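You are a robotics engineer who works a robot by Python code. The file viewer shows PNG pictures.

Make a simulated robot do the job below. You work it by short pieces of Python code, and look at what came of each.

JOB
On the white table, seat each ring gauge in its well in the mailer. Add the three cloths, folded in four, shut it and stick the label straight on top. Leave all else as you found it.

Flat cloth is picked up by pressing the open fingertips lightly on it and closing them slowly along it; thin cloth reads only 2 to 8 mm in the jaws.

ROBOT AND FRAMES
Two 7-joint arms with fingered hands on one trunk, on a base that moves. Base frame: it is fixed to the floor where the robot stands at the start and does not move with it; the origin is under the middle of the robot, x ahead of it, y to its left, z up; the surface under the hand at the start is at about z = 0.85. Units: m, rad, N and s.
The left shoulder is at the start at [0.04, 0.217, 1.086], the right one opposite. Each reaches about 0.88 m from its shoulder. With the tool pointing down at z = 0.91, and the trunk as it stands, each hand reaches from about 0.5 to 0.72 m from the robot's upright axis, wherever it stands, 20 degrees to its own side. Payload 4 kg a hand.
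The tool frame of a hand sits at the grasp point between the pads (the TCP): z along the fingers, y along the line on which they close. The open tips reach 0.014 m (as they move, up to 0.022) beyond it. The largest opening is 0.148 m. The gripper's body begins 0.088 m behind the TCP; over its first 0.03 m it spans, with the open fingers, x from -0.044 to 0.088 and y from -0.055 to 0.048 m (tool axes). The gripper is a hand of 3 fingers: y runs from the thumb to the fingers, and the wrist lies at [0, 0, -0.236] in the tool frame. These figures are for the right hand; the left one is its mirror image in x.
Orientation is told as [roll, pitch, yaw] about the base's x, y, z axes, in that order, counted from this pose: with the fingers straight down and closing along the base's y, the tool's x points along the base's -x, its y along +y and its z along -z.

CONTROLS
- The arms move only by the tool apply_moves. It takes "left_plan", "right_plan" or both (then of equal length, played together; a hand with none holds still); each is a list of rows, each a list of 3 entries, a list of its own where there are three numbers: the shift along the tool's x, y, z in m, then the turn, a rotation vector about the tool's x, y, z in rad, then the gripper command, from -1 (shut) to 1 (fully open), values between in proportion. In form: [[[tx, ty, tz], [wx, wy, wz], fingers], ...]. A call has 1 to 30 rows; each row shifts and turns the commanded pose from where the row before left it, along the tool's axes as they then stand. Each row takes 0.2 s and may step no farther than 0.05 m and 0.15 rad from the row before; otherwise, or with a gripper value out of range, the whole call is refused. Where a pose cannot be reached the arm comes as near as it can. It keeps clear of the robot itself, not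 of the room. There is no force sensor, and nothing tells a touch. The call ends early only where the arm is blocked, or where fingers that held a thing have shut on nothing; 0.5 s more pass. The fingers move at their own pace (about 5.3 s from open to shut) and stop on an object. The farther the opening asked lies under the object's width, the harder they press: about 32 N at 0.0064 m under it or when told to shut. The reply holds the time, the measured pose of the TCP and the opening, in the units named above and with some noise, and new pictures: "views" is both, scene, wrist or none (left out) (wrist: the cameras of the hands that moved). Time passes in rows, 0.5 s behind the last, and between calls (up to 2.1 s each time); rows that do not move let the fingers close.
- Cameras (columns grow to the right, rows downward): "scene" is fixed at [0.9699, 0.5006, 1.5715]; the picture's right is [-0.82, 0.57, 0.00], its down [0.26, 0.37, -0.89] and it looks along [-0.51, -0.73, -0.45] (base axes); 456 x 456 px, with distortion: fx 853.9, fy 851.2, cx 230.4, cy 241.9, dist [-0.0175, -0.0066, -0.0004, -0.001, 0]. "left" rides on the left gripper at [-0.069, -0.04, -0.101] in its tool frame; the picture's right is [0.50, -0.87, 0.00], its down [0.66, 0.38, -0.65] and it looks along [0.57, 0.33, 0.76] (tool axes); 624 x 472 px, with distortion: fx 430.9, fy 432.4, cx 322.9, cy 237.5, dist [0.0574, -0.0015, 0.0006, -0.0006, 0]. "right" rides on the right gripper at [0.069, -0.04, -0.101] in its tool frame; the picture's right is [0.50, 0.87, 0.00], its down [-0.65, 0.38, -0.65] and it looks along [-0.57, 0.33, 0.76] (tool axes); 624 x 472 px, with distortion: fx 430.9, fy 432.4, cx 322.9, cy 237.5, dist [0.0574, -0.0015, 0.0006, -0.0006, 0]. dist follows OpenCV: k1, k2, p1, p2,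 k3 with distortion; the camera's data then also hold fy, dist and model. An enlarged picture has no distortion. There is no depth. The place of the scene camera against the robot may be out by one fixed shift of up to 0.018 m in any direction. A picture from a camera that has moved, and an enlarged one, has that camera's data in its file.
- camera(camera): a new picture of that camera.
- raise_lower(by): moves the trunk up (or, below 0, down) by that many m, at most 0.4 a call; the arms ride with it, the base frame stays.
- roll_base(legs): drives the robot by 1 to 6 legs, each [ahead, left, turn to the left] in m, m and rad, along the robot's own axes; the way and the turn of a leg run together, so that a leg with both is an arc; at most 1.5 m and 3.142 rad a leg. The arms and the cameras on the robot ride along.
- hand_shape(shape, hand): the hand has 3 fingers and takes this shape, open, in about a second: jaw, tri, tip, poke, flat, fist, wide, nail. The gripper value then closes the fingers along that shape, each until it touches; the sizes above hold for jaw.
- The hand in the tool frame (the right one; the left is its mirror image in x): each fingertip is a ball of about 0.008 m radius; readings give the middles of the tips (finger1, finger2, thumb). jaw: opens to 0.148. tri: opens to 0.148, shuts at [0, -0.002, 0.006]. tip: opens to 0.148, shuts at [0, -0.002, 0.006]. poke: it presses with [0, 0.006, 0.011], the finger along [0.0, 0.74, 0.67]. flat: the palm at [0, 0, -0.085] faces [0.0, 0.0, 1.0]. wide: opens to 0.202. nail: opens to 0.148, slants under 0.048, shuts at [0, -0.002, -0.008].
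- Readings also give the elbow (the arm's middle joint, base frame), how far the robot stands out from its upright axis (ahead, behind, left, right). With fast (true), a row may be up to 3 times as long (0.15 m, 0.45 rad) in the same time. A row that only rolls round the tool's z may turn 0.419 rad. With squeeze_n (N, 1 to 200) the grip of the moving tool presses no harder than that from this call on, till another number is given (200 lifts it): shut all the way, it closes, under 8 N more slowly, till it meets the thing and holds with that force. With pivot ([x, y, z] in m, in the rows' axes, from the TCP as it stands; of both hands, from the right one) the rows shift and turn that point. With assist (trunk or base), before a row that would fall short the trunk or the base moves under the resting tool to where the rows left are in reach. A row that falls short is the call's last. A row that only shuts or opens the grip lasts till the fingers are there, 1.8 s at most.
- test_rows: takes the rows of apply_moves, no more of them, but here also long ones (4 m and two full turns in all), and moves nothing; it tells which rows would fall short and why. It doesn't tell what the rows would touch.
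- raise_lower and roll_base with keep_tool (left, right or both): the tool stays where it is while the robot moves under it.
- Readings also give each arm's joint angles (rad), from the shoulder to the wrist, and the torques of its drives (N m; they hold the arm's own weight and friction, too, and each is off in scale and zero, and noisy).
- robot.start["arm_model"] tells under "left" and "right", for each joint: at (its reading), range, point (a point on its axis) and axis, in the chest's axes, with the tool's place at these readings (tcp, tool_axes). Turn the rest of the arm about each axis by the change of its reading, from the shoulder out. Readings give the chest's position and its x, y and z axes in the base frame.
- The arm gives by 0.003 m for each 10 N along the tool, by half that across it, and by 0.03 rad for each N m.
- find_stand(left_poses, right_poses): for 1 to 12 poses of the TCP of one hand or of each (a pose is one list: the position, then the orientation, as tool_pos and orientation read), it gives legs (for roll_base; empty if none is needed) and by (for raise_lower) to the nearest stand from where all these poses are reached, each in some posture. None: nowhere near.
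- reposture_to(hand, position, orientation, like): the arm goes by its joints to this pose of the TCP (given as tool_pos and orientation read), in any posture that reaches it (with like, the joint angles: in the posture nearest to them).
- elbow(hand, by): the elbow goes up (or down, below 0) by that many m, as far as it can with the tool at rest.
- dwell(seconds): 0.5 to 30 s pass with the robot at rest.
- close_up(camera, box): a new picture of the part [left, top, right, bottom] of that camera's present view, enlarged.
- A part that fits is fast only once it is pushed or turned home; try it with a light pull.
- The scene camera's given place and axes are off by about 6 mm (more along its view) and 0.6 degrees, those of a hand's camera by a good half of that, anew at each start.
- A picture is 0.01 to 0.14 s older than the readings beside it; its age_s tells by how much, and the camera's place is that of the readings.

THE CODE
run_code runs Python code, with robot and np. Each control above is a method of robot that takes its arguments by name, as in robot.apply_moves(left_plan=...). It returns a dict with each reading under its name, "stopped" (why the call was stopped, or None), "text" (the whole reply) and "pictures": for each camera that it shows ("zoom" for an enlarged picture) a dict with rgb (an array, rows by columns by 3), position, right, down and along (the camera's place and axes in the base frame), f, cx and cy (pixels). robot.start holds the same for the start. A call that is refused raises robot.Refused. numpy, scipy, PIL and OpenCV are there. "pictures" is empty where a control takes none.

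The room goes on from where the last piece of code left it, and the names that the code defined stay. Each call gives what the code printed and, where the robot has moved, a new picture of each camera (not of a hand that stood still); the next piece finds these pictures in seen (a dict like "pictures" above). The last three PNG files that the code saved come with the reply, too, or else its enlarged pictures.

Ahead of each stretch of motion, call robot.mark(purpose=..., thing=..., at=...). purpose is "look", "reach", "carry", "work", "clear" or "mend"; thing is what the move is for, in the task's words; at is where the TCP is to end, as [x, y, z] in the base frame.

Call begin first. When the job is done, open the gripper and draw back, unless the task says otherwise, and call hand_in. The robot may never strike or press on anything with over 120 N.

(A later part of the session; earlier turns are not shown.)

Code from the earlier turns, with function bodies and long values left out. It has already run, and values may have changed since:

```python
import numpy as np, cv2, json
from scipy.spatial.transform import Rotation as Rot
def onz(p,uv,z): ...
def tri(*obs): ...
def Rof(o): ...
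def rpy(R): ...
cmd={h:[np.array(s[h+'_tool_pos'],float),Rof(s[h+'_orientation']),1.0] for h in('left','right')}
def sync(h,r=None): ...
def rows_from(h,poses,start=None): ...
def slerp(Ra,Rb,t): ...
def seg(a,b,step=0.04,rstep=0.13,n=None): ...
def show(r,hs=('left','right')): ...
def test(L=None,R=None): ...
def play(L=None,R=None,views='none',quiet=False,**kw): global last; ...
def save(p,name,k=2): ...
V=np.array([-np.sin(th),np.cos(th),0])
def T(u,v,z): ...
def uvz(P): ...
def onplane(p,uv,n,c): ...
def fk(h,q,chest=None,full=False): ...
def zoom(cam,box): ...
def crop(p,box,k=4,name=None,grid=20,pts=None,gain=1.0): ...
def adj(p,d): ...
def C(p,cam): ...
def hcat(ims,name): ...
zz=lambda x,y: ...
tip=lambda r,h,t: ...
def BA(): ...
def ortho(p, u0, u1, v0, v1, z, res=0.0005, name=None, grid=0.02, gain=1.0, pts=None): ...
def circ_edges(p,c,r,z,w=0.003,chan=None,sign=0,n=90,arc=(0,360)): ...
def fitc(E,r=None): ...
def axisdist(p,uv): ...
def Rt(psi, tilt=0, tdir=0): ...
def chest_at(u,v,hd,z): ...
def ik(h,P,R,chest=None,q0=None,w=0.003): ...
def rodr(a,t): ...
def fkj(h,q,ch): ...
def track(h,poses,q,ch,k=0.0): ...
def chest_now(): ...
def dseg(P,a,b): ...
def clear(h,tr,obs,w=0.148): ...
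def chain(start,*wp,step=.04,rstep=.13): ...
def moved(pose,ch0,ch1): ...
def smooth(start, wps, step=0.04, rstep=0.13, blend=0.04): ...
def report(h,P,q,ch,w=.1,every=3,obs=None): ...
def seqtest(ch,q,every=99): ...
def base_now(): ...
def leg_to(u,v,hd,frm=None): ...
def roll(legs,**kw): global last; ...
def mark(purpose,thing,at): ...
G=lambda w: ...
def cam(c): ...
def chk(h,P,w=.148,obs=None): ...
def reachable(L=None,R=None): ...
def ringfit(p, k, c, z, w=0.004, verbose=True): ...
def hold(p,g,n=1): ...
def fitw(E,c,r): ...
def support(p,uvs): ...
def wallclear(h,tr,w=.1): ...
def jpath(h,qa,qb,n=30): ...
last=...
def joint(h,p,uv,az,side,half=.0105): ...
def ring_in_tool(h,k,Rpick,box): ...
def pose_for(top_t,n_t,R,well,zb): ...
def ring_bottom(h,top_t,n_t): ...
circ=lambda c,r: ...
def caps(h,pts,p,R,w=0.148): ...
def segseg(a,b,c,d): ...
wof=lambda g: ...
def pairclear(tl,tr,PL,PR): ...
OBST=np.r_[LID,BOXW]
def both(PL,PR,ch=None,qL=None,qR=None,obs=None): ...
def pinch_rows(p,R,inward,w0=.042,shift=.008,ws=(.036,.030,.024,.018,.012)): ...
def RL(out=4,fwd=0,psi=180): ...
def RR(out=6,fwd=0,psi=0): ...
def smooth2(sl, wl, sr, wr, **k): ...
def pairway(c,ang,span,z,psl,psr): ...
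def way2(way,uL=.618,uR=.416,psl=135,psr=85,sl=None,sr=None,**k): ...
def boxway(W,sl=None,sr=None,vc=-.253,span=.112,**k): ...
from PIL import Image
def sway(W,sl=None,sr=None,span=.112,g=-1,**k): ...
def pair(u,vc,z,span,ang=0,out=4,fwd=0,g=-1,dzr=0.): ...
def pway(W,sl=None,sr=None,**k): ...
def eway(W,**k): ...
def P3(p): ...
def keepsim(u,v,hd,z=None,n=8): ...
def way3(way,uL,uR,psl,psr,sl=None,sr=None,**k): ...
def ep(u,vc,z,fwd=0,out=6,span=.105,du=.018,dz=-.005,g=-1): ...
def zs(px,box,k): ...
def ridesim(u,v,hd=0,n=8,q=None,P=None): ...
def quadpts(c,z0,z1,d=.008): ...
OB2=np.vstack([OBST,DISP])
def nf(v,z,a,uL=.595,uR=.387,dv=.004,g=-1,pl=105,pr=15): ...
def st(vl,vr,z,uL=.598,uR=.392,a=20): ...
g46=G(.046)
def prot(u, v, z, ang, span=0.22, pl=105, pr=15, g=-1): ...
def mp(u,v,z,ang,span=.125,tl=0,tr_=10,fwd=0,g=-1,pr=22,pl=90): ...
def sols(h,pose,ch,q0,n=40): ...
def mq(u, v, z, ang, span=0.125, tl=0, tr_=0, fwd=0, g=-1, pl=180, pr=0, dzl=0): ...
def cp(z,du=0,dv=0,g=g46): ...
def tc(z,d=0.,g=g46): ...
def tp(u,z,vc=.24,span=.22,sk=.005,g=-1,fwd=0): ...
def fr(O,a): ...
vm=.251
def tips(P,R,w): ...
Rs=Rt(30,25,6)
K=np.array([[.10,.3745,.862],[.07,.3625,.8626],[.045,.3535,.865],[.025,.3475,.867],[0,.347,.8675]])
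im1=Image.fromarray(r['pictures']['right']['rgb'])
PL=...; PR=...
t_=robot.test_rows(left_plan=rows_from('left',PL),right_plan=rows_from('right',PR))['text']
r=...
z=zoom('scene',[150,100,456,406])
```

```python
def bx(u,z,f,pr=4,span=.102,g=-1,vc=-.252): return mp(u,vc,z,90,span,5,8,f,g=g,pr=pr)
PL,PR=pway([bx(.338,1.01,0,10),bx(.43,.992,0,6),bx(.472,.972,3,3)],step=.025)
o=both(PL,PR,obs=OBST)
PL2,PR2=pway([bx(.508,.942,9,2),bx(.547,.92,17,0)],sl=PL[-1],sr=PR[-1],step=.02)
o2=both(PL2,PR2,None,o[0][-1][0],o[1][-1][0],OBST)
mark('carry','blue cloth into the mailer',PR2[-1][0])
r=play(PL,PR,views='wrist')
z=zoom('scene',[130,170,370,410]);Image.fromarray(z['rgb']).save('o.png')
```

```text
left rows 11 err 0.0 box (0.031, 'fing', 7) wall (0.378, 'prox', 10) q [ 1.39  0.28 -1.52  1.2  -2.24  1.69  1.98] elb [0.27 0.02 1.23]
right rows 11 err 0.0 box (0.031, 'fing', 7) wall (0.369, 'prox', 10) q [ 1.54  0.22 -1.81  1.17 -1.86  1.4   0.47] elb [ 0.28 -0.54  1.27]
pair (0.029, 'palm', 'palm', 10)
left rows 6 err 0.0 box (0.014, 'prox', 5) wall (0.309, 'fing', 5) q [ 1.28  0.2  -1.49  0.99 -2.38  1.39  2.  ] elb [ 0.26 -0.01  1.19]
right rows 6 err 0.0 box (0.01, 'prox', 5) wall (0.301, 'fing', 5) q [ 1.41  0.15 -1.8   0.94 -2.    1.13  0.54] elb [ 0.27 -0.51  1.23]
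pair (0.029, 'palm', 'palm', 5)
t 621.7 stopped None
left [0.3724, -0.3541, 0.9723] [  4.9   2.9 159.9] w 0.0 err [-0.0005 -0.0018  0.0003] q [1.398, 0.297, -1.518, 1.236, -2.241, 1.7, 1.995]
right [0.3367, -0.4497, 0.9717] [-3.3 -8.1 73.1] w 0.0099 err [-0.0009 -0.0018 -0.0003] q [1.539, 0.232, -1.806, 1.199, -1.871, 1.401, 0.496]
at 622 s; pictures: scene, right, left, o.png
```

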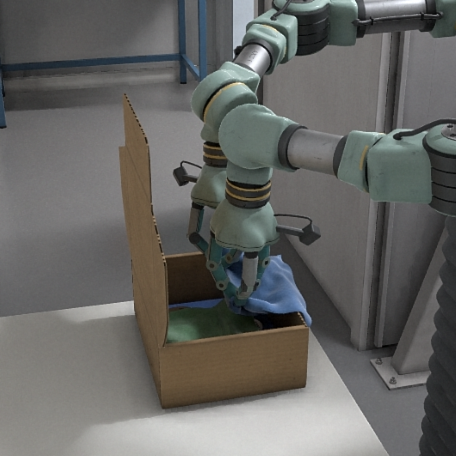

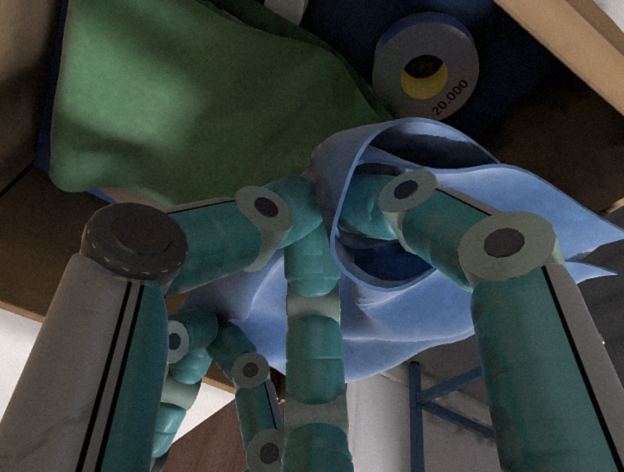

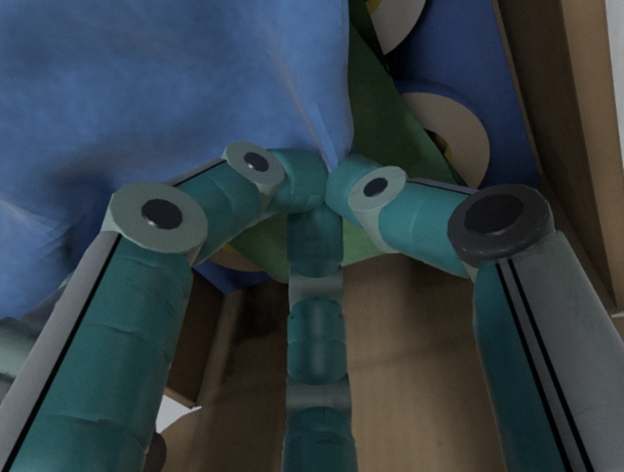

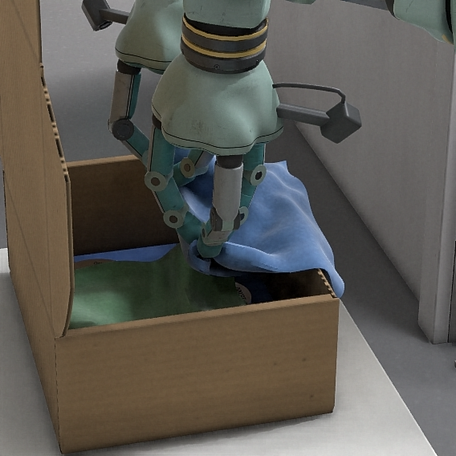

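```python
r=play(PL2,PR2,views='wrist')
z=zoom('scene',[130,170,370,410]);Image.fromarray(z['rgb']).save('o.png')
```

```text
t 624.6 stopped None
left [0.4434, -0.3801, 0.9195] [  5.1  16.8 159.7] w 0.0 err [ 0.0001 -0.0018 -0.0005] q [1.286, 0.222, -1.485, 1.021, -2.379, 1.389, 2.011]
right [0.4079, -0.476, 0.9196] [-17.   -7.7  72. ] w 0.0099 err [-0.     -0.002  -0.0004] q [1.417, 0.152, -1.803, 0.972, -2.014, 1.14, 0.567]
at 625 s; pictures: scene, right, left, o.png
```

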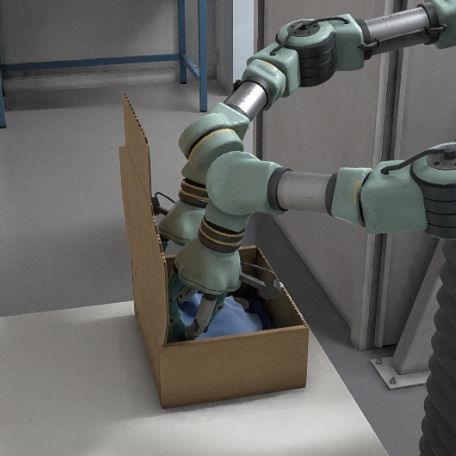

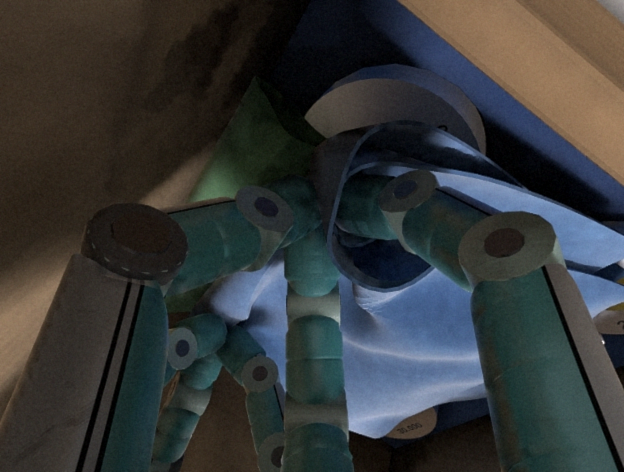

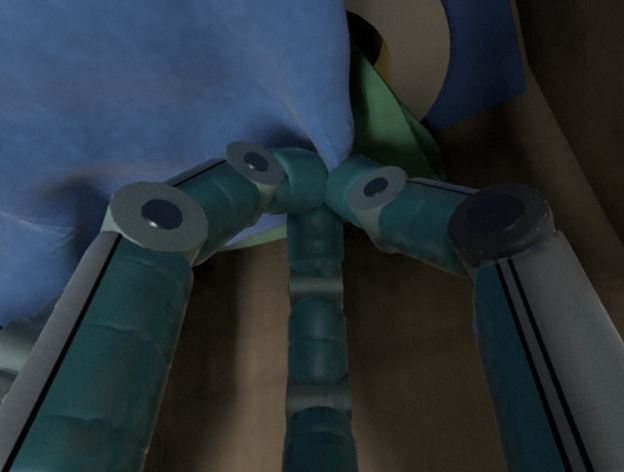

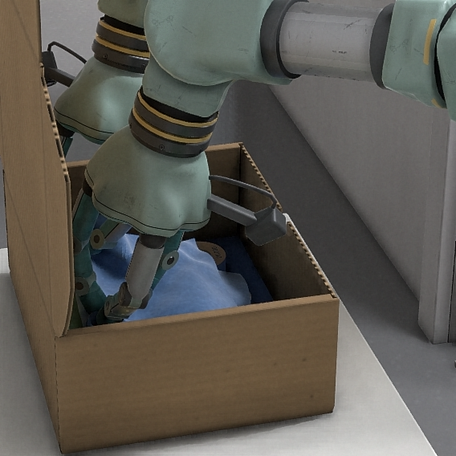

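```python
def bx2(u,z,f,dl,dr,wl,wr,trr=8):
    F_=Rot.from_rotvec(-V*np.radians(f)).as_matrix()
    return (T(u,-.201+dl,z),F_@Rt(180,5,270),G(wl) if wl>0 else -1),(T(u,-.303-dr,z),F_@Rt(90,trr,90),G(wr) if wr>0 else -1)
L=[];R=[]
for i in range(1,8):
    t=min(1,i/6);a,b=bx2(.546,.92-.006*min(1,i/2),17,.006*t,.013*t,.024*t,.01+.024*t,8-8*t);L.append(a);R.append(b)
PL,PR=pway([bx2(.54,.935,17,.008,.026,.024,.034,0),bx2(.52,.99,14,.012,.034,.024,.034,0),bx2(.44,1.06,5,.015,.03,.024,.034,0)],sl=L[-1],sr=R[-1],step=.02,blend=.012)
o=both(L+PL,R+PR,obs=OBST)
for i in(6,8,10): print(i,clear('right',[o[1][i]],OBST,.034),clear('left',[o[0][i]],OBST,.024))
```

```text
left rows 18 err 0.0001 box (-0.001, 'prox', 5) wall (0.31, 'fing', 1) q [ 1.54  0.41 -1.5   1.5  -2.22  1.83  2.08] elb [0.26 0.07 1.28]
right rows 18 err 0.0 box (-0.003, 'fing', 7) wall (0.302, 'fing', 0) q [ 1.75  0.29 -1.86  1.44 -1.91  1.57  0.65] elb [ 0.27 -0.56  1.35]
pair (0.03, 'palm', 'palm', 0)
6 (-0.002, 'prox', 0) (-0.001, 'prox', 0)
8 (-0.002, 'fing', 0) (0.012, 'fing', 0)
10 (0.009, 'fing', 0) (0.028, 'prox', 0)
at 625 s; pictures: none, as the robot has not moved
```

```python
L=[];R=[]
for i in range(1,8):
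    t=min(1,i/6);a,b=bx2(.547-.008*t,.92-.005*min(1,i/2),17,.005*t,.010*t,.022*t,.01+.022*t,8-8*t);L.append(a);R.append(b)
PL,PR=pway([bx2(.534,.938,17,.008,.019,.022,.032,0),bx2(.515,.99,14,.012,.034,.022,.032,0),bx2(.44,1.06,5,.015,.03,.022,.032,0)],sl=L[-1],sr=R[-1],step=.02,blend=.012)
o=both(L+PL,R+PR,obs=OBST)
mark('clear','blue cloth',PR[-1][0])
r=play(L+PL,R+PR,views='wrist')
z=zoom('scene',[150,230,320,400]);Image.fromarray(z['rgb']).save('o.png')
pl,pr_=C(r['pictures']['left'],'left'),C(r['pictures']['right'],'right')
_=hcat([ortho(pl,.38,.62,-.40,-.10,.905,res=.0005,gain=1.7),ortho(pr_,.38,.62,-.40,-.10,.905,res=.0005,gain=1.5)],'o2')
```

```text
left rows 18 err 0.0001 box (0.001, 'prox', 5) wall (0.311, 'fing', 0) q [ 1.54  0.41 -1.5   1.5  -2.22  1.82  2.08] elb [0.26 0.07 1.28]
right rows 18 err 0.0 box (0.001, 'prox', 5) wall (0.303, 'fing', 0) q [ 1.75  0.29 -1.86  1.44 -1.91  1.57  0.65] elb [ 0.27 -0.56  1.35]
pair (0.029, 'palm', 'palm', 0)
t 628.9 stopped None
left [0.3475, -0.329, 1.0601] [  4.6   4.9 159.8] w 0.0215 err [-0.0006 -0.0019  0.0001] q [1.543, 0.412, -1.499, 1.51, -2.224, 1.834, 2.087]
right [0.2958, -0.4666, 1.0596] [-5.  -0.2 69.6] w 0.0336 err [-0.0013 -0.0016 -0.0004] q [1.759, 0.298, -1.859, 1.463, -1.911, 1.576, 0.668]
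at 629 s; pictures: scene, right, left, o.png, o2.png
```

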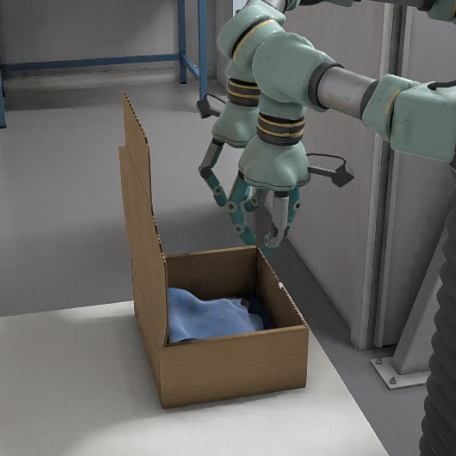

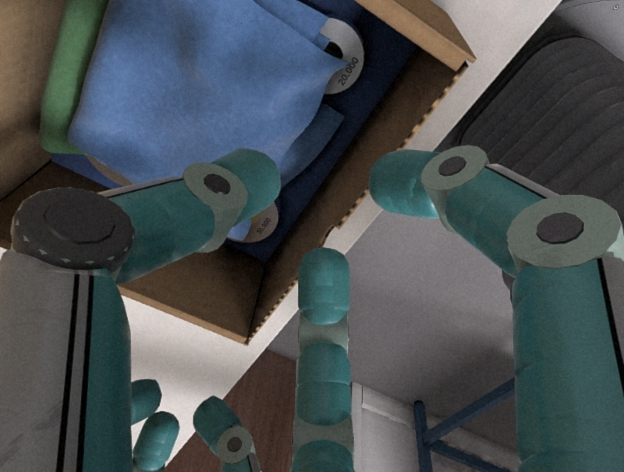

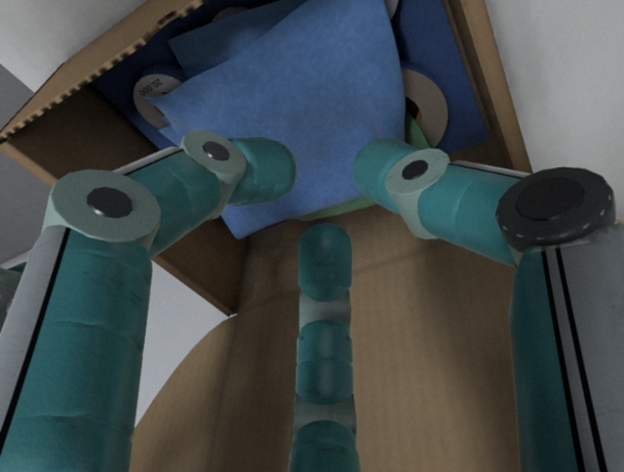

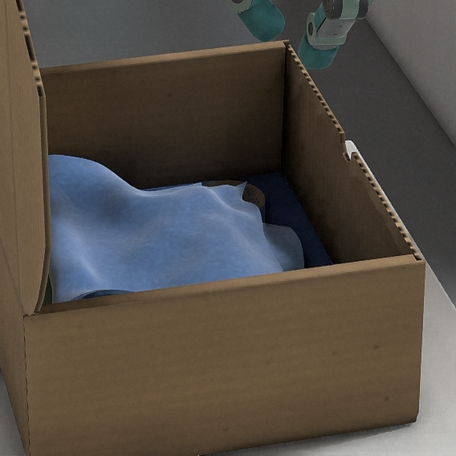

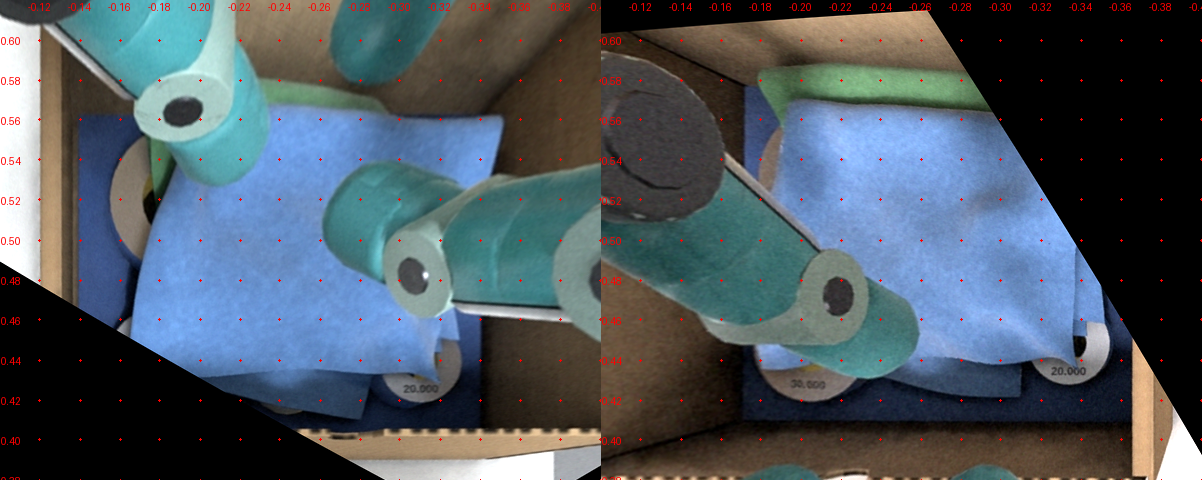

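```python
PL,PR=pway([((T(.385,-.17,1.06),Rt(170),g46),(T(.30,-.42,1.06),Rt(45),g46))],step=.04)
o=both(PL,PR,obs=OB2)
sv={h:list(cmd[h]) for h in cmd}
ch0=chest_now();c0=uvz(ch0[0])
for t in np.linspace(.1,1,10):
    ch=chest_at(c0[0]+(.087-c0[0])*t,c0[1]+(.53-c0[1])*t,0,c0[2]);row=[]
    for h,P,oo in(('left',PL,o[0]),('right',PR,o[1])):
        ps=moved(P[-1],ch0,ch);tr=track(h,[ps],oo[-1][0],ch);row.append(clear(h,tr,OB2,.046)[:2])
    print(round(t,1),row,uvz(tr[0][2][3]).round(2))
```

```text
left rows 7 err 0.0001 box (0.094, 'fing', 0) wall (0.418, 'prox', 0) q [ 1.58  0.45 -1.57  1.66 -2.18  1.92  1.98] elb [0.26 0.08 1.29]
right rows 7 err 0.0 box (0.093, 'fing', 0) wall (0.418, 'prox', 0) q [ 1.75  0.65 -1.79  2.06 -2.01  1.69  1.66] elb [ 0.22 -0.68  1.34]
pair (0.063, 'prox', 'prox', 0)
0.1 [(0.098, 'fing'), (0.109, 'fing')] [ 0.24 -0.6   1.34]
0.2 [(0.114, 'prox'), (0.102, 'fing')] [ 0.26 -0.52  1.34]
0.3 [(0.121, 'prox'), (0.097, 'fing')] [ 0.28 -0.44  1.34]
0.4 [(0.171, 'prox'), (0.097, 'fing')] [ 0.3  -0.36  1.34]
0.5 [(0.238, 'fing'), (0.124, 'fing')] [ 0.32 -0.28  1.34]
0.6 [(0.192, 'fing'), (0.136, 'prox')] [ 0.34 -0.2   1.34]
0.7 [(0.16, 'fing'), (0.173, 'prox')] [ 0.36 -0.12  1.34]
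0.8 [(0.155, 'fing'), (0.192, 'elbow')] [ 0.39 -0.04  1.34]
0.9 [(0.163, 'fing'), (0.209, 'fing')] [0.41 0.04 1.34]
1.0 [(0.201, 'fing'), (0.177, 'fing')] [0.43 0.12 1.34]
at 629 s; pictures: none, as the robot has not moved
```

```python
mark('reach','purple cloth',T(.59,.62,1.06))
r=play(PL,PR)
roll([leg_to(.08,.52,0)])
pl,pr_=C(cam('left'),'left'),C(cam('right'),'right')
_=hcat([ortho(pl,.66,.94,.50,.84,.865,res=.0005,gain=1.7),ortho(pr_,.66,.94,.50,.84,.865,res=.0005,gain=1.7)],'o')
```

```text
t 630.8 stopped None
left [0.3012, -0.2957, 1.0599] [ -0.3   0.  150. ] w 0.0452 err [-0.0009 -0.0027 -0.0001] q [1.588, 0.45, -1.569, 1.669, -2.185, 1.925, 2.0]
right [0.1345, -0.5003, 1.059] [ 0.2 -0.3 24.4] w 0.0473 err [-0.0012 -0.0023 -0.001 ] q [1.745, 0.66, -1.778, 2.075, -2.018, 1.693, 1.67]
t 635.7 stopped None base [0.0749 0.5135 0.    ] hd -0.0904005485851296 [0.2484, 0.4556, -0.361] chest [0.0829 0.5125 1.2896]
left [0.589  0.6112 1.0599] [ -0.1719  -0.1146 170.0139]
right [0.5033 0.3614 1.0595] [ 0.2292 -0.2292 44.8226]
at 636 s; pictures: scene, right, left, o.png
```

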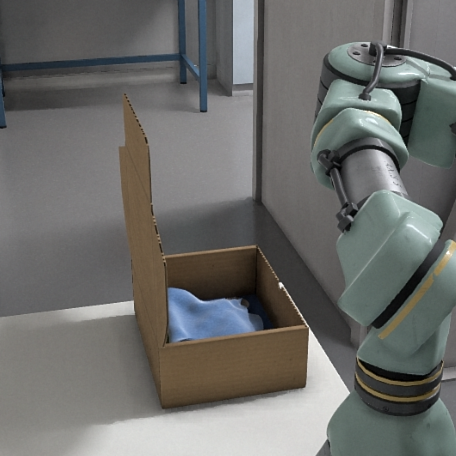

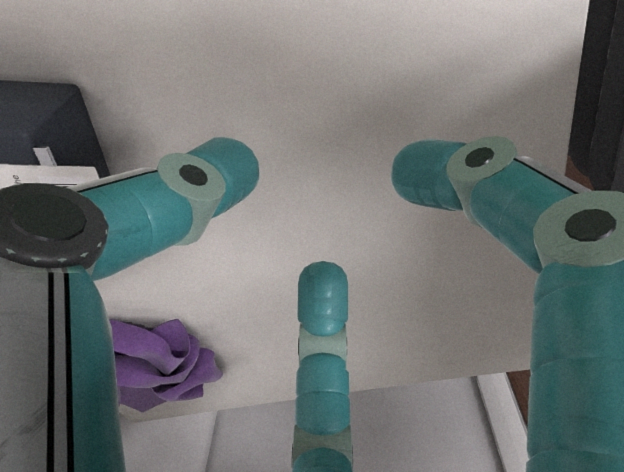

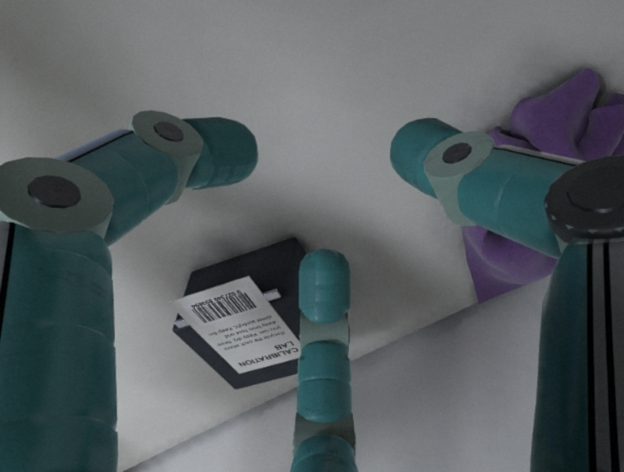

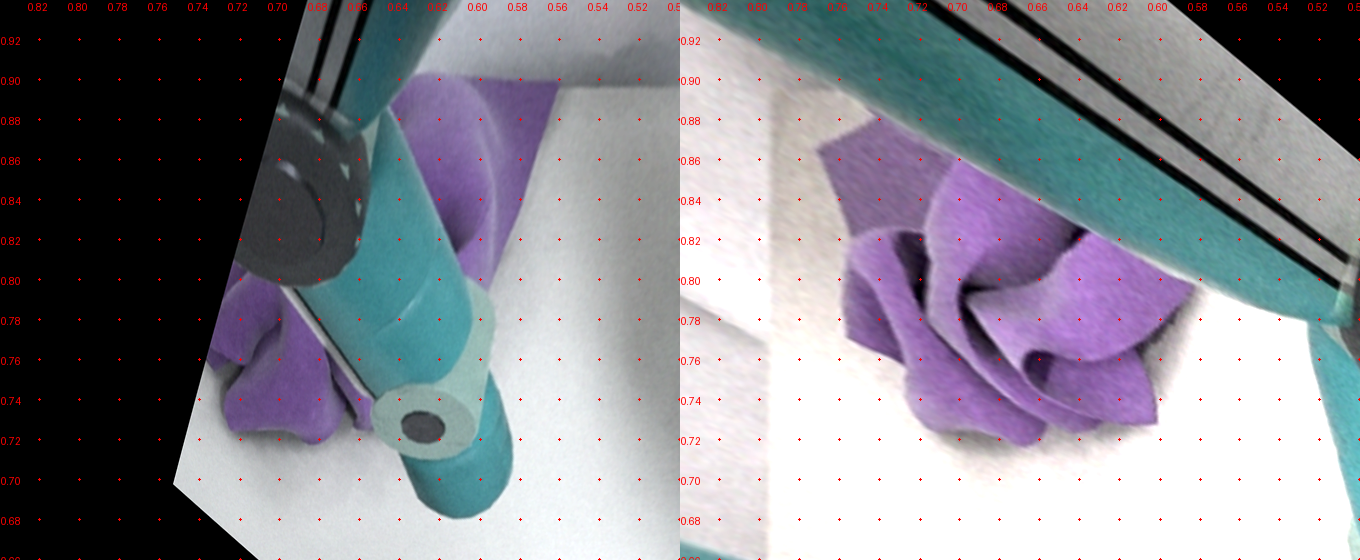

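```python
prevR=pr_
PL=smooth(cmd['left'],[(T(.715,.625,.965),RL(0,4,165),g46)],step=.035)
o=both(PL,[tuple(cmd['right'])]*len(PL),obs=OB2)
mark('reach','purple cloth: its near corner',T(.75,.62,.865))
r=play(PL,None,views='wrist');pl=C(r['pictures']['left'],'left')
z=zoom('right',[100,300,240,430]);zr=C(z,'right')
Image.fromarray(np.clip(z['rgb']*1.5,0,255).astype(np.uint8)).save('o.png')
_=ortho(pl,.68,.92,.54,.80,.858,res=.0004,gain=1.8,name='o2')
```

```text
left rows 6 err 0.0 box (0.141, 'fing', 5) wall (0.146, 'prox', 5) q [ 1.44  0.25 -1.61  0.99 -2.19  1.66  1.57] elb [0.48 0.79 1.24]
right rows 6 err 0.0001 box (0.184, 'fing', 0) wall (0.355, 'prox', 5) q [ 1.74  0.66 -1.78  2.06 -2.01  1.69  1.65] elb [0.42 0.1  1.34]
pair (0.16, 'prox', 'prox', 0)
t 637.6 stopped None
left [0.8867, 0.3377, 0.9652] [ -0.9   4.  144.7] w 0.0452 err [-0.0007 -0.0004  0.0002] q [1.44, 0.269, -1.613, 1.035, -2.192, 1.656, 1.592]
at 638 s; pictures: scene, left, o.png, o2.png
```

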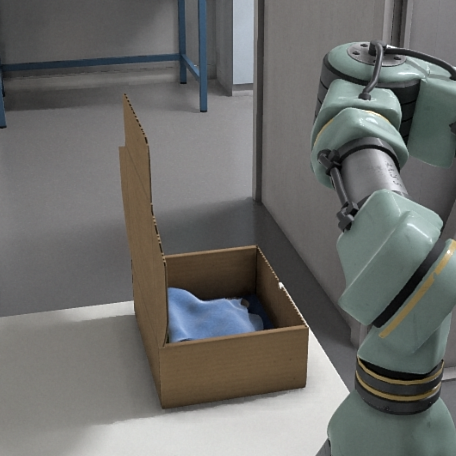

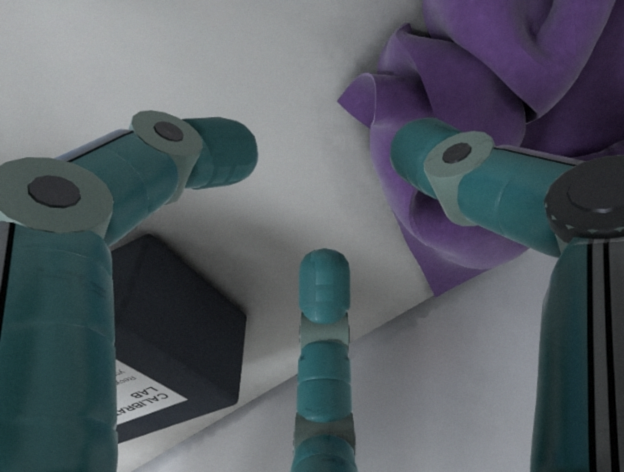

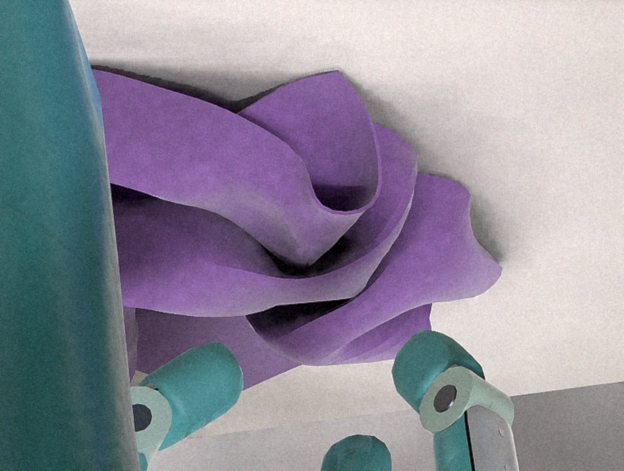

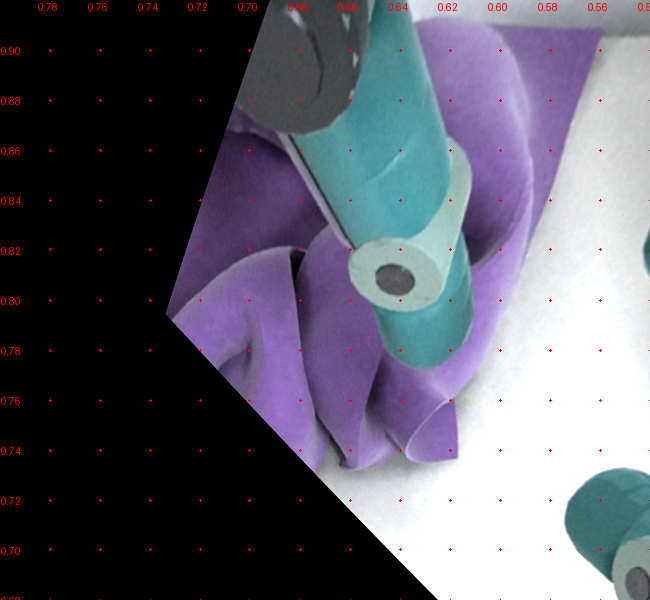

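```python
X,e=tri((pl,(337,100)),(zr,(338,70)));print(uvz(X),e)
z=zoom('left',[310,10,470,170]);zl=C(z,'left');Image.fromarray(np.clip(z['rgb']*2.0,0,255).astype(np.uint8)).save('o.png')
z=zoom('right',[140,310,215,385]);zr2=C(z,'right');Image.fromarray(np.clip(z['rgb']*1.5,0,255).astype(np.uint8)).save('o2.png')
print(uvz(pl['position']),uvz(zr['position']))
```

```text
[0.7388 0.6161 0.8525] [0.00032642608160907724, 0.00032642608160907686]
[0.6529 0.6779 1.0628] [0.4812 0.2801 1.1602]
at 638 s; pictures: o.png, o2.png
```

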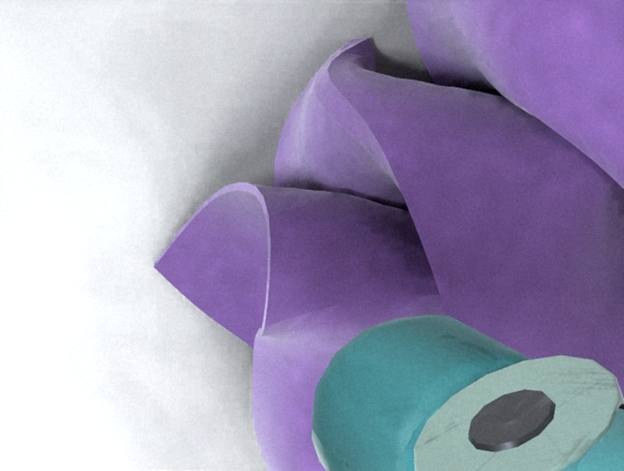

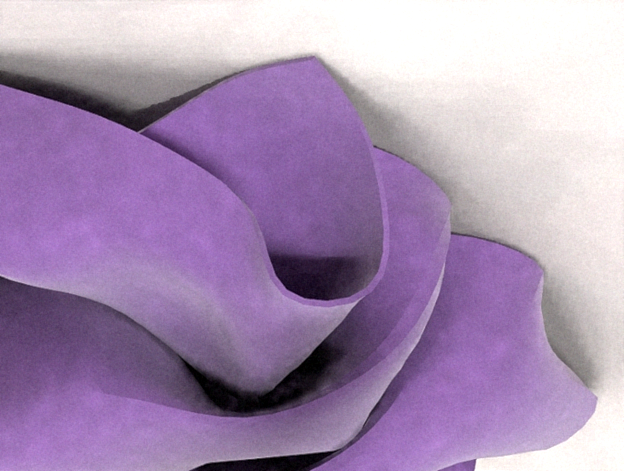

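```python
def dens(P,n=40):
    P=np.array(P,float);return np.vstack([np.linspace(a,b,n) for a,b in zip(P[:-1],P[1:])])
RE=dens([(315,57),(350,100),(375,150),(386,210),(384,260),(360,295),(330,303),(290,295),(272,270),(262,225),(235,190),(140,130),(0,85)],12)
for px in[(155,265),(190,218),(220,192),(245,185),(265,205),(269,260),(264,335),(253,400),(265,460)]:
    res=[(tri((zl,px),(zr2,tuple(q)))) for q in RE];E=np.array([x[1][0] for x in res])
    loc=[i for i in range(len(E)) if E[i]<.0012 and E[i]==E[max(0,i-6):i+7].min()]
    print(px,[(RE[i].round().tolist(),uvz(res[i][0]).round(3).tolist()) for i in loc])
print('next layer',uvz(onz(zl,(365,40),.853)),uvz(onz(zl,(275,170),.853)),uvz(onz(zl,(325,70),.875)))
print('other edge',uvz(onz(zl,(250,345),.853)))
```

```text
(155, 265) [([315.0, 57.0], [0.739, 0.616, 0.853]), ([371.0, 279.0], [0.723, 0.628, 0.894])]
(190, 218) [([344.0, 92.0], [0.737, 0.626, 0.853]), ([385.0, 246.0], [0.725, 0.633, 0.883])]
(220, 192) [([359.0, 118.0], [0.737, 0.633, 0.854]), ([386.0, 219.0], [0.729, 0.637, 0.874])]
(245, 185) [([350.0, 100.0], [0.742, 0.635, 0.847]), ([350.0, 100.0], [0.742, 0.635, 0.847]), ([385.0, 237.0], [0.731, 0.641, 0.875])]
(265, 205) [([315.0, 57.0], [0.752, 0.633, 0.837]), ([373.0, 276.0], [0.732, 0.642, 0.882])]
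(269, 260) [([335.0, 302.0], [0.736, 0.638, 0.889])]
(264, 335) [([272.0, 270.0], [0.745, 0.63, 0.887]), ([272.0, 270.0], [0.745, 0.63, 0.887]), ([235.0, 190.0], [0.753, 0.626, 0.872]), ([235.0, 190.0], [0.753, 0.626, 0.872])]
(253, 400) [([149.0, 135.0], [0.765, 0.614, 0.866])]
(265, 460) [([64.0, 105.0], [0.779, 0.606, 0.863])]
next layer [0.736 0.664 0.853] [0.7416 0.6411 0.853 ] [0.7265 0.659  0.875 ]
other edge [0.7632 0.6172 0.853 ]
at 638 s; pictures: none, as the robot has not moved
```

```python
g28=G(.028);Rp=RL(0,3,150)
PL=smooth(cmd['left'],[(T(.712,.631,.90),Rp,g28),(T(.716,.631,.871),Rp,g28),(T(.741,.631,.871),Rp,g28)],step=.015,blend=.008)
o=both(PL,[tuple(cmd['right'])]*len(PL),obs=OB2)
mark('reach','purple cloth: its near corner',PL[-1][0])
r=play(PL,None,views='wrist')
z=zoom('right',[120,290,240,400]);Image.fromarray(np.clip(z['rgb']*1.5,0,255).astype(np.uint8)).save('o.png')
```

```text
left rows 10 err 0.0001 box (0.119, 'prox', 5) wall (0.131, 'palm', 9) q [ 1.28 -0.   -1.61  0.34 -2.09  1.47  0.99] elb [0.47 0.7  1.19]
right rows 10 err 0.0001 box (0.184, 'fing', 0) wall (0.355, 'prox', 9) q [ 1.74  0.66 -1.78  2.06 -2.01  1.69  1.65] elb [0.42 0.1  1.34]
pair (0.217, 'elbow', 'prox', 9)
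t 640.4 stopped None
left [0.9164, 0.3323, 0.8702] [ -1.5   2.5 129.7] w 0.0278 err [ 0.0025 -0.0024 -0.0008] q [1.29, 0.005, -1.611, 0.365, -2.082, 1.473, 1.004]
at 640 s; pictures: scene, left, o.png
```

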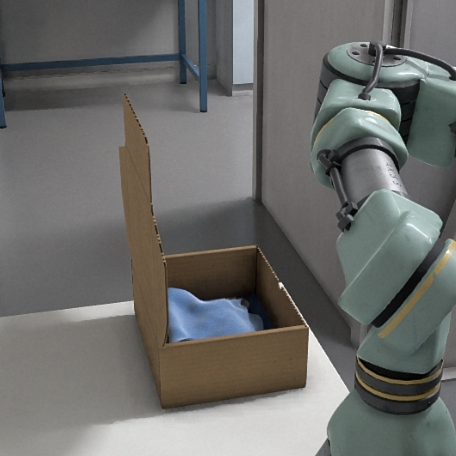

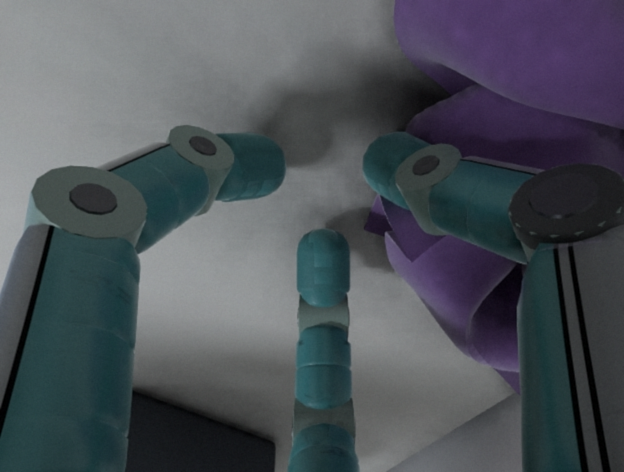

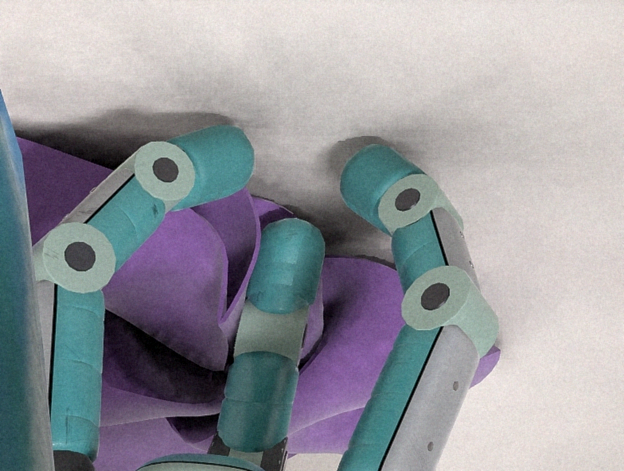

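```python
pl=C(r['pictures']['left'],'left');zr=C(z,'right')
print(uvz(onz(pl,(364,228),.854)),uvz(onz(pl,(384,235),.854)),uvz(onz(pl,(379,196),.854)))
for q in[(293,213),(255,196)]:
    X,e=tri((pl,(364,228)),(zr,q));print(uvz(X),e)
z=zoom('left',[330,150,470,290]);zl=C(z,'left');Image.fromarray(np.clip(z['rgb']*2.4,0,255).astype(np.uint8)).save('o.png')
_=ortho(pl,.70,.86,.56,.72,.856,res=.0003,gain=2.2,name='o2',grid=.01)
print([uvz(cmd['left'][0]+cmd['left'][1]@np.array(t)).round(3) for t in last['left_fingertips']])
```

```text
[0.7684 0.6166 0.854 ] [0.7768 0.6172 0.854 ] [0.7649 0.6309 0.854 ]
[0.7508 0.6317 0.8712] [0.006589533259675281, 0.0065895332596752]
[0.7573 0.6267 0.8662] [0.0034660577462307844, 0.0034660577462307463]
[array([0.719, 0.631, 0.864]), array([0.752, 0.612, 0.866]), array([0.752, 0.65 , 0.866])]
at 640 s; pictures: o.png, o2.png
```

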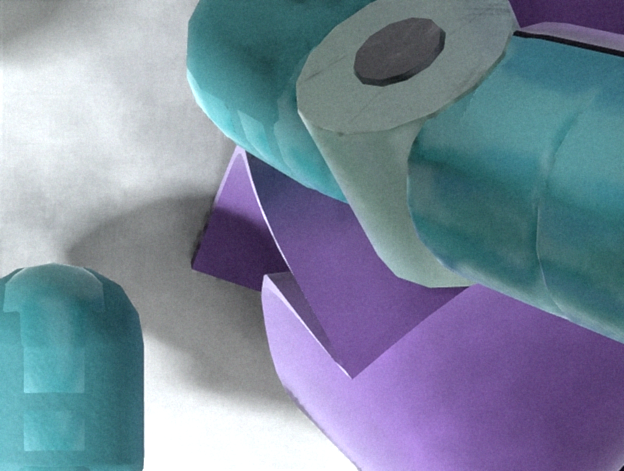

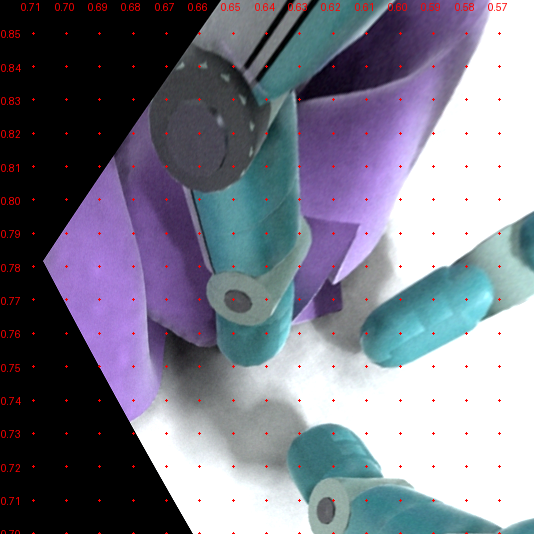

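```python
g42=G(.042);Rp=RL(0,9,150)
PL=smooth(cmd['left'],[(T(.738,.625,.905),RL(0,6,150),g42),(T(.771,.613,.905),Rp,g42),(T(.771,.613,.8675),Rp,g42)],step=.016,blend=.01)
o=both(PL,[tuple(cmd['right'])]*len(PL),obs=OB2)
mark('reach','purple cloth: its near corner',PL[-1][0])
r=play(PL,None,views='wrist')
z=zoom('right',[110,290,230,400]);Image.fromarray(np.clip(z['rgb']*1.5,0,255).astype(np.uint8)).save('o.png')
```

```text
left rows 8 err 0.0089 box (0.112, 'prox', 7) wall (0.106, 'fing', 5) q [ 1.27 -0.05 -1.59  0.3  -2.1   1.34  1.06] elb [0.47 0.68 1.18]
right rows 8 err 0.0001 box (0.184, 'fing', 0) wall (0.355, 'prox', 7) q [ 1.74  0.66 -1.78  2.06 -2.01  1.69  1.66] elb [0.42 0.1  1.34]
pair (0.188, 'elbow', 'prox', 5)
t 642.4 stopped None
left [0.9371, 0.3055, 0.889] [ -4.4   7.7 129.4] w 0.042 err [ 0.0013 -0.0019  0.0215] q [1.307, -0.098, -1.539, 0.188, -2.119, 1.382, 0.967]
at 642 s; pictures: scene, left, o.png
```

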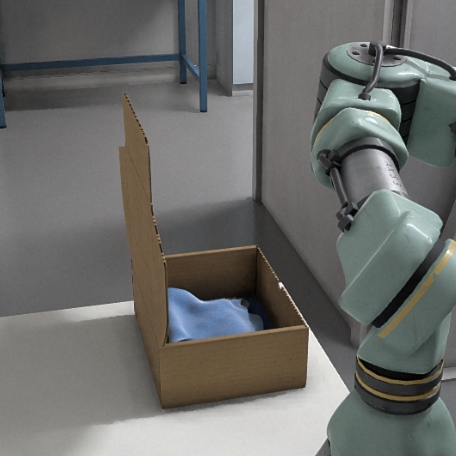

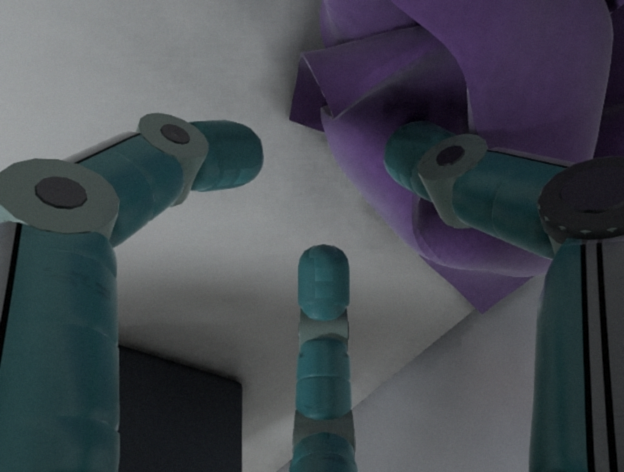

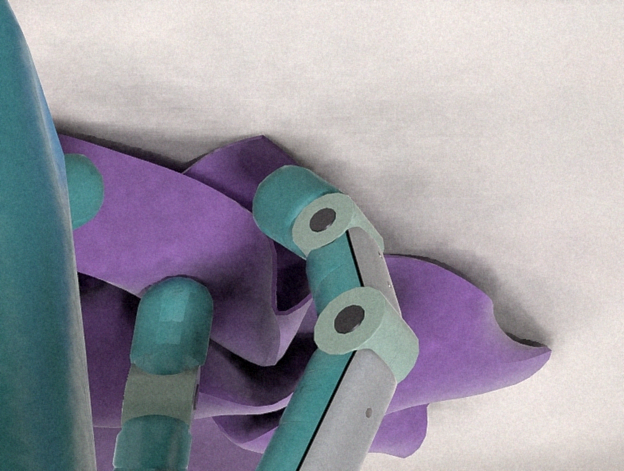

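```python
print(r['text'][-500:])
pl=C(r['pictures']['left'],'left');zr=C(z,'right')
X,e=tri((pl,(290,120)),(zr,(262,136)));print(uvz(X),e)
print(uvz(onz(pl,(290,120),.853)),uvz(onz(pl,(301,54),.853)),uvz(onz(pl,(322,131),.853)))
z=zoom('left',[270,20,430,180]);zl=C(z,'left');Image.fromarray(np.clip(z['rgb']*2.4,0,255).astype(np.uint8)).save('o.png')
_=ortho(pl,.70,.86,.56,.72,.856,res=.0003,gain=2.2,name='o2',grid=.01)
```

```text
0054]]
right_joint angles: [1.747, 0.66, -1.777, 2.077, -2.016, 1.695, 1.67]
right_joint torques: [17.1, 0.95, 6.1, 1.4, -0.19, -0.24, -0.4]
right_elbow: [0.426, -0.057, 1.338]
left joints allow a turn about the tool's z of: [4.014, -2.094]
trunk travel left (down, up): [-0.46, 0.046]
robot x, y, heading: [0.2484, 0.4556, -0.361]
stands out: [0.73, 0.28, 0.28, 0.49]
chest position: [0.2555, 0.4506, 1.2894]
chest axes: [[0.9373, -0.3484, -0.0053], [0.3484, 0.9373, 0.0008], [0.0047, -0.0026, 1.0]]
[0.7624 0.6146 0.8525] [0.0006129373397597437, 0.0006129373397595865]
[0.7628 0.6145 0.853 ] [0.7559 0.6354 0.853 ] [0.7747 0.6156 0.853 ]
at 642 s; pictures: o.png, o2.png
```

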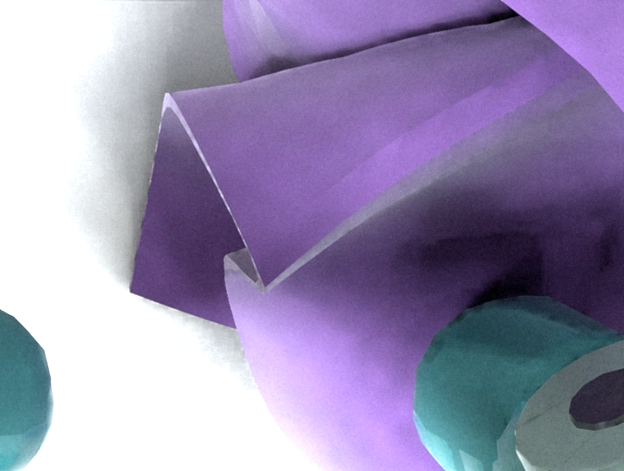

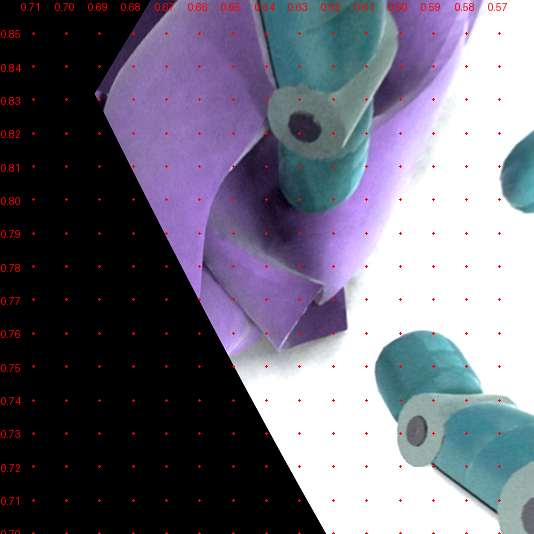

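```python
print(r['text'])
```

```text
t: 642.4
left_tool_pos: [0.9371, 0.3055, 0.889]
left_orientation: [-0.077, 0.134, 2.259]
left_grip_width: 0.042
left_shape: jaw
left_fingertips: [[-0.0254, 0.0136, 0.0061], [0.0257, 0.0147, 0.006], [0.0, -0.0287, 0.0068]]
left_joint angles: [1.307, -0.098, -1.539, 0.188, -2.119, 1.382, 0.967]
left_joint torques: [13.54, -0.22, -0.17, 0.64, -0.23, -0.26, 0.02]
left_elbow: [0.666, 0.46, 1.197]
left hand out of reach, approached as far as the arm can: row 7 (row 7: the arm is stretched; short by 0.012 m and 0.0 rad)
right_tool_pos: [0.597, 0.1634, 1.0595]
right_orientation: [0.004, -0.004, 0.428]
right_grip_width: 0.0473
right_shape: jaw
right_fingertips: [[0.0271, 0.0164, 0.0054], [-0.0265, 0.0157, 0.0061], [0.0, -0.0309, 0.0054]]
right_joint angles: [1.747, 0.66, -1.777, 2.077, -2.016, 1.695, 1.67]
right_joint torques: [17.1, 0.95, 6.1, 1.4, -0.19, -0.24, -0.4]
right_elbow: [0.426, -0.057, 1.338]
left joints allow a turn about the tool's z of: [4.014, -2.094]
trunk travel left (down, up): [-0.46, 0.046]
robot x, y, heading: [0.2484, 0.4556, -0.361]
stands out: [0.73, 0.28, 0.28, 0.49]
chest position: [0.2555, 0.4506, 1.2894]
chest axes: [[0.9373, -0.3484, -0.0053], [0.3484, 0.9373, 0.0008], [0.0047, -0.0026, 1.0]]
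at 642 s; pictures: none, as the robot has not moved
```

```python
sync('left');g40=G(.04);Rp=RL(0,13,150)
PL=smooth(cmd['left'],[(T(.763,.616,.885),Rp,g40),(T(.763,.616,.869),Rp,g40)],step=.012,blend=.004)
o=both(PL,[tuple(cmd['right'])]*len(PL),obs=OB2)
t_=robot.test_rows(left_plan=rows_from('left',PL))['text'];print(t_)
if t_.startswith('every'):
    r=play(PL,None,views='wrist')
    print([uvz(np.array(last['left_tool_pos'])+Rof(last['left_orientation'])@np.array(t)).round(3) for t in last['left_fingertips']])
    z=zoom('right',[110,290,230,400]);Image.fromarray(np.clip(z['rgb']*1.5,0,255).astype(np.uint8)).save('o.png')
```

```text
left rows 3 err 0.0175 box (0.115, 'prox', 0) wall (0.097, 'fing', 1) q [ 1.26 -0.12 -1.55  0.15 -2.09  1.24  1.01] elb [0.46 0.66 1.18]
right rows 3 err 0.0001 box (0.184, 'fing', 0) wall (0.355, 'prox', 2) q [ 1.74  0.66 -1.78  2.06 -2.01  1.69  1.66] elb [0.42 0.1  1.34]
pair (0.178, 'elbow', 'prox', 2)
every row is in reach
left fingertips at the last pose, as now bent (base frame): [[0.901, 0.326, 0.858], [0.931, 0.287, 0.868], [0.949, 0.334, 0.868]]
t 644.0 stopped None
left [0.9262, 0.3154, 0.8701] [ -6.5  11.2 129.2] w 0.0394 err [-0.0031  0.0024  0.0011] q [1.309, 0.134, -1.721, 0.73, -2.112, 1.258, 1.384]
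[array([0.734, 0.617, 0.857]), array([0.774, 0.593, 0.867]), array([0.774, 0.64 , 0.867])]
at 644 s; pictures: scene, left, o.png
```

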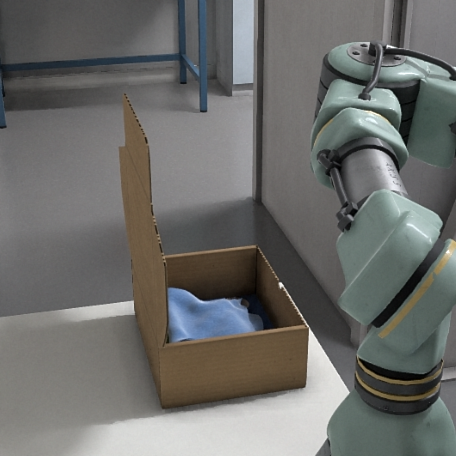

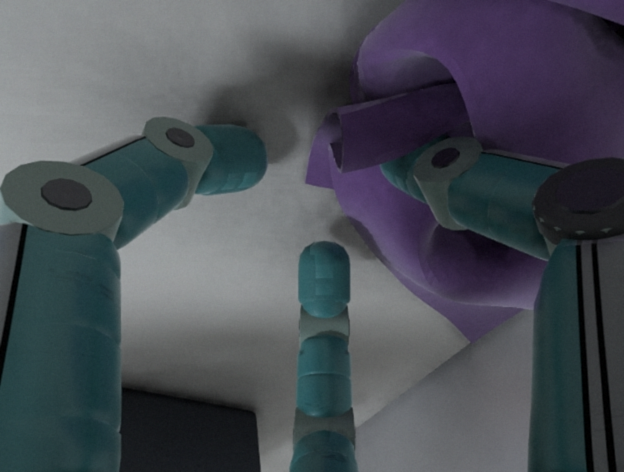

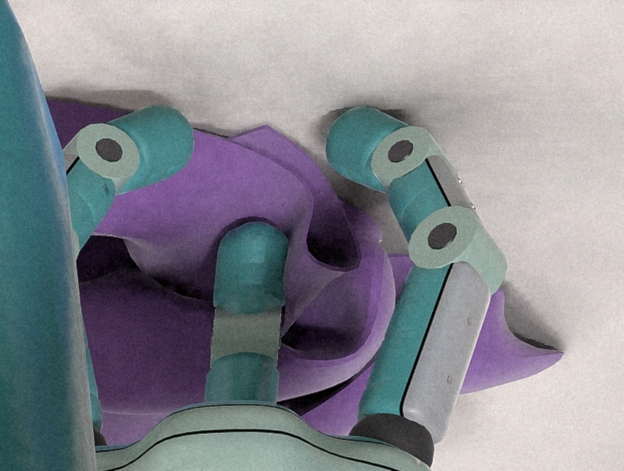

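```python
print(uvz(last['chest position']))
sync('left');p0=uvz(cmd['left'][0]);Rp=cmd['left'][1];PL=[]
for i in range(1,9):
    t=i/8;PL.append((T(p0[0]+.006*t,p0[1]+.002*t,p0[2]-.0065*t),Rp,G(.04*(1-t)) if i<8 else -1))
PL+=hold(PL[-1],-1,3)
PL+=smooth(PL[-1],[(T(.755,.615,.89),Rp,-1),(T(.725,.61,.93),RL(0,8,150),-1)],step=.015,blend=.01)
mark('reach','purple cloth: pinch its near corner and lift',PL[-1][0])
r=play(PL,None,views='wrist')
z=zoom('right',[90,250,270,420]);Image.fromarray(np.clip(z['rgb']*1.5,0,255).astype(np.uint8)).save('o.png')
```

```text
[0.0831 0.5112 1.2895]
t 648.2 stopped None
left [0.8908, 0.3217, 0.9304] [ -4.2   6.9 129.3] w 0.0 err [-0.0008  0.0011  0.0004] q [1.436, 0.23, -1.756, 1.014, -2.098, 1.447, 1.461]
at 648 s; pictures: scene, left, o.png
```

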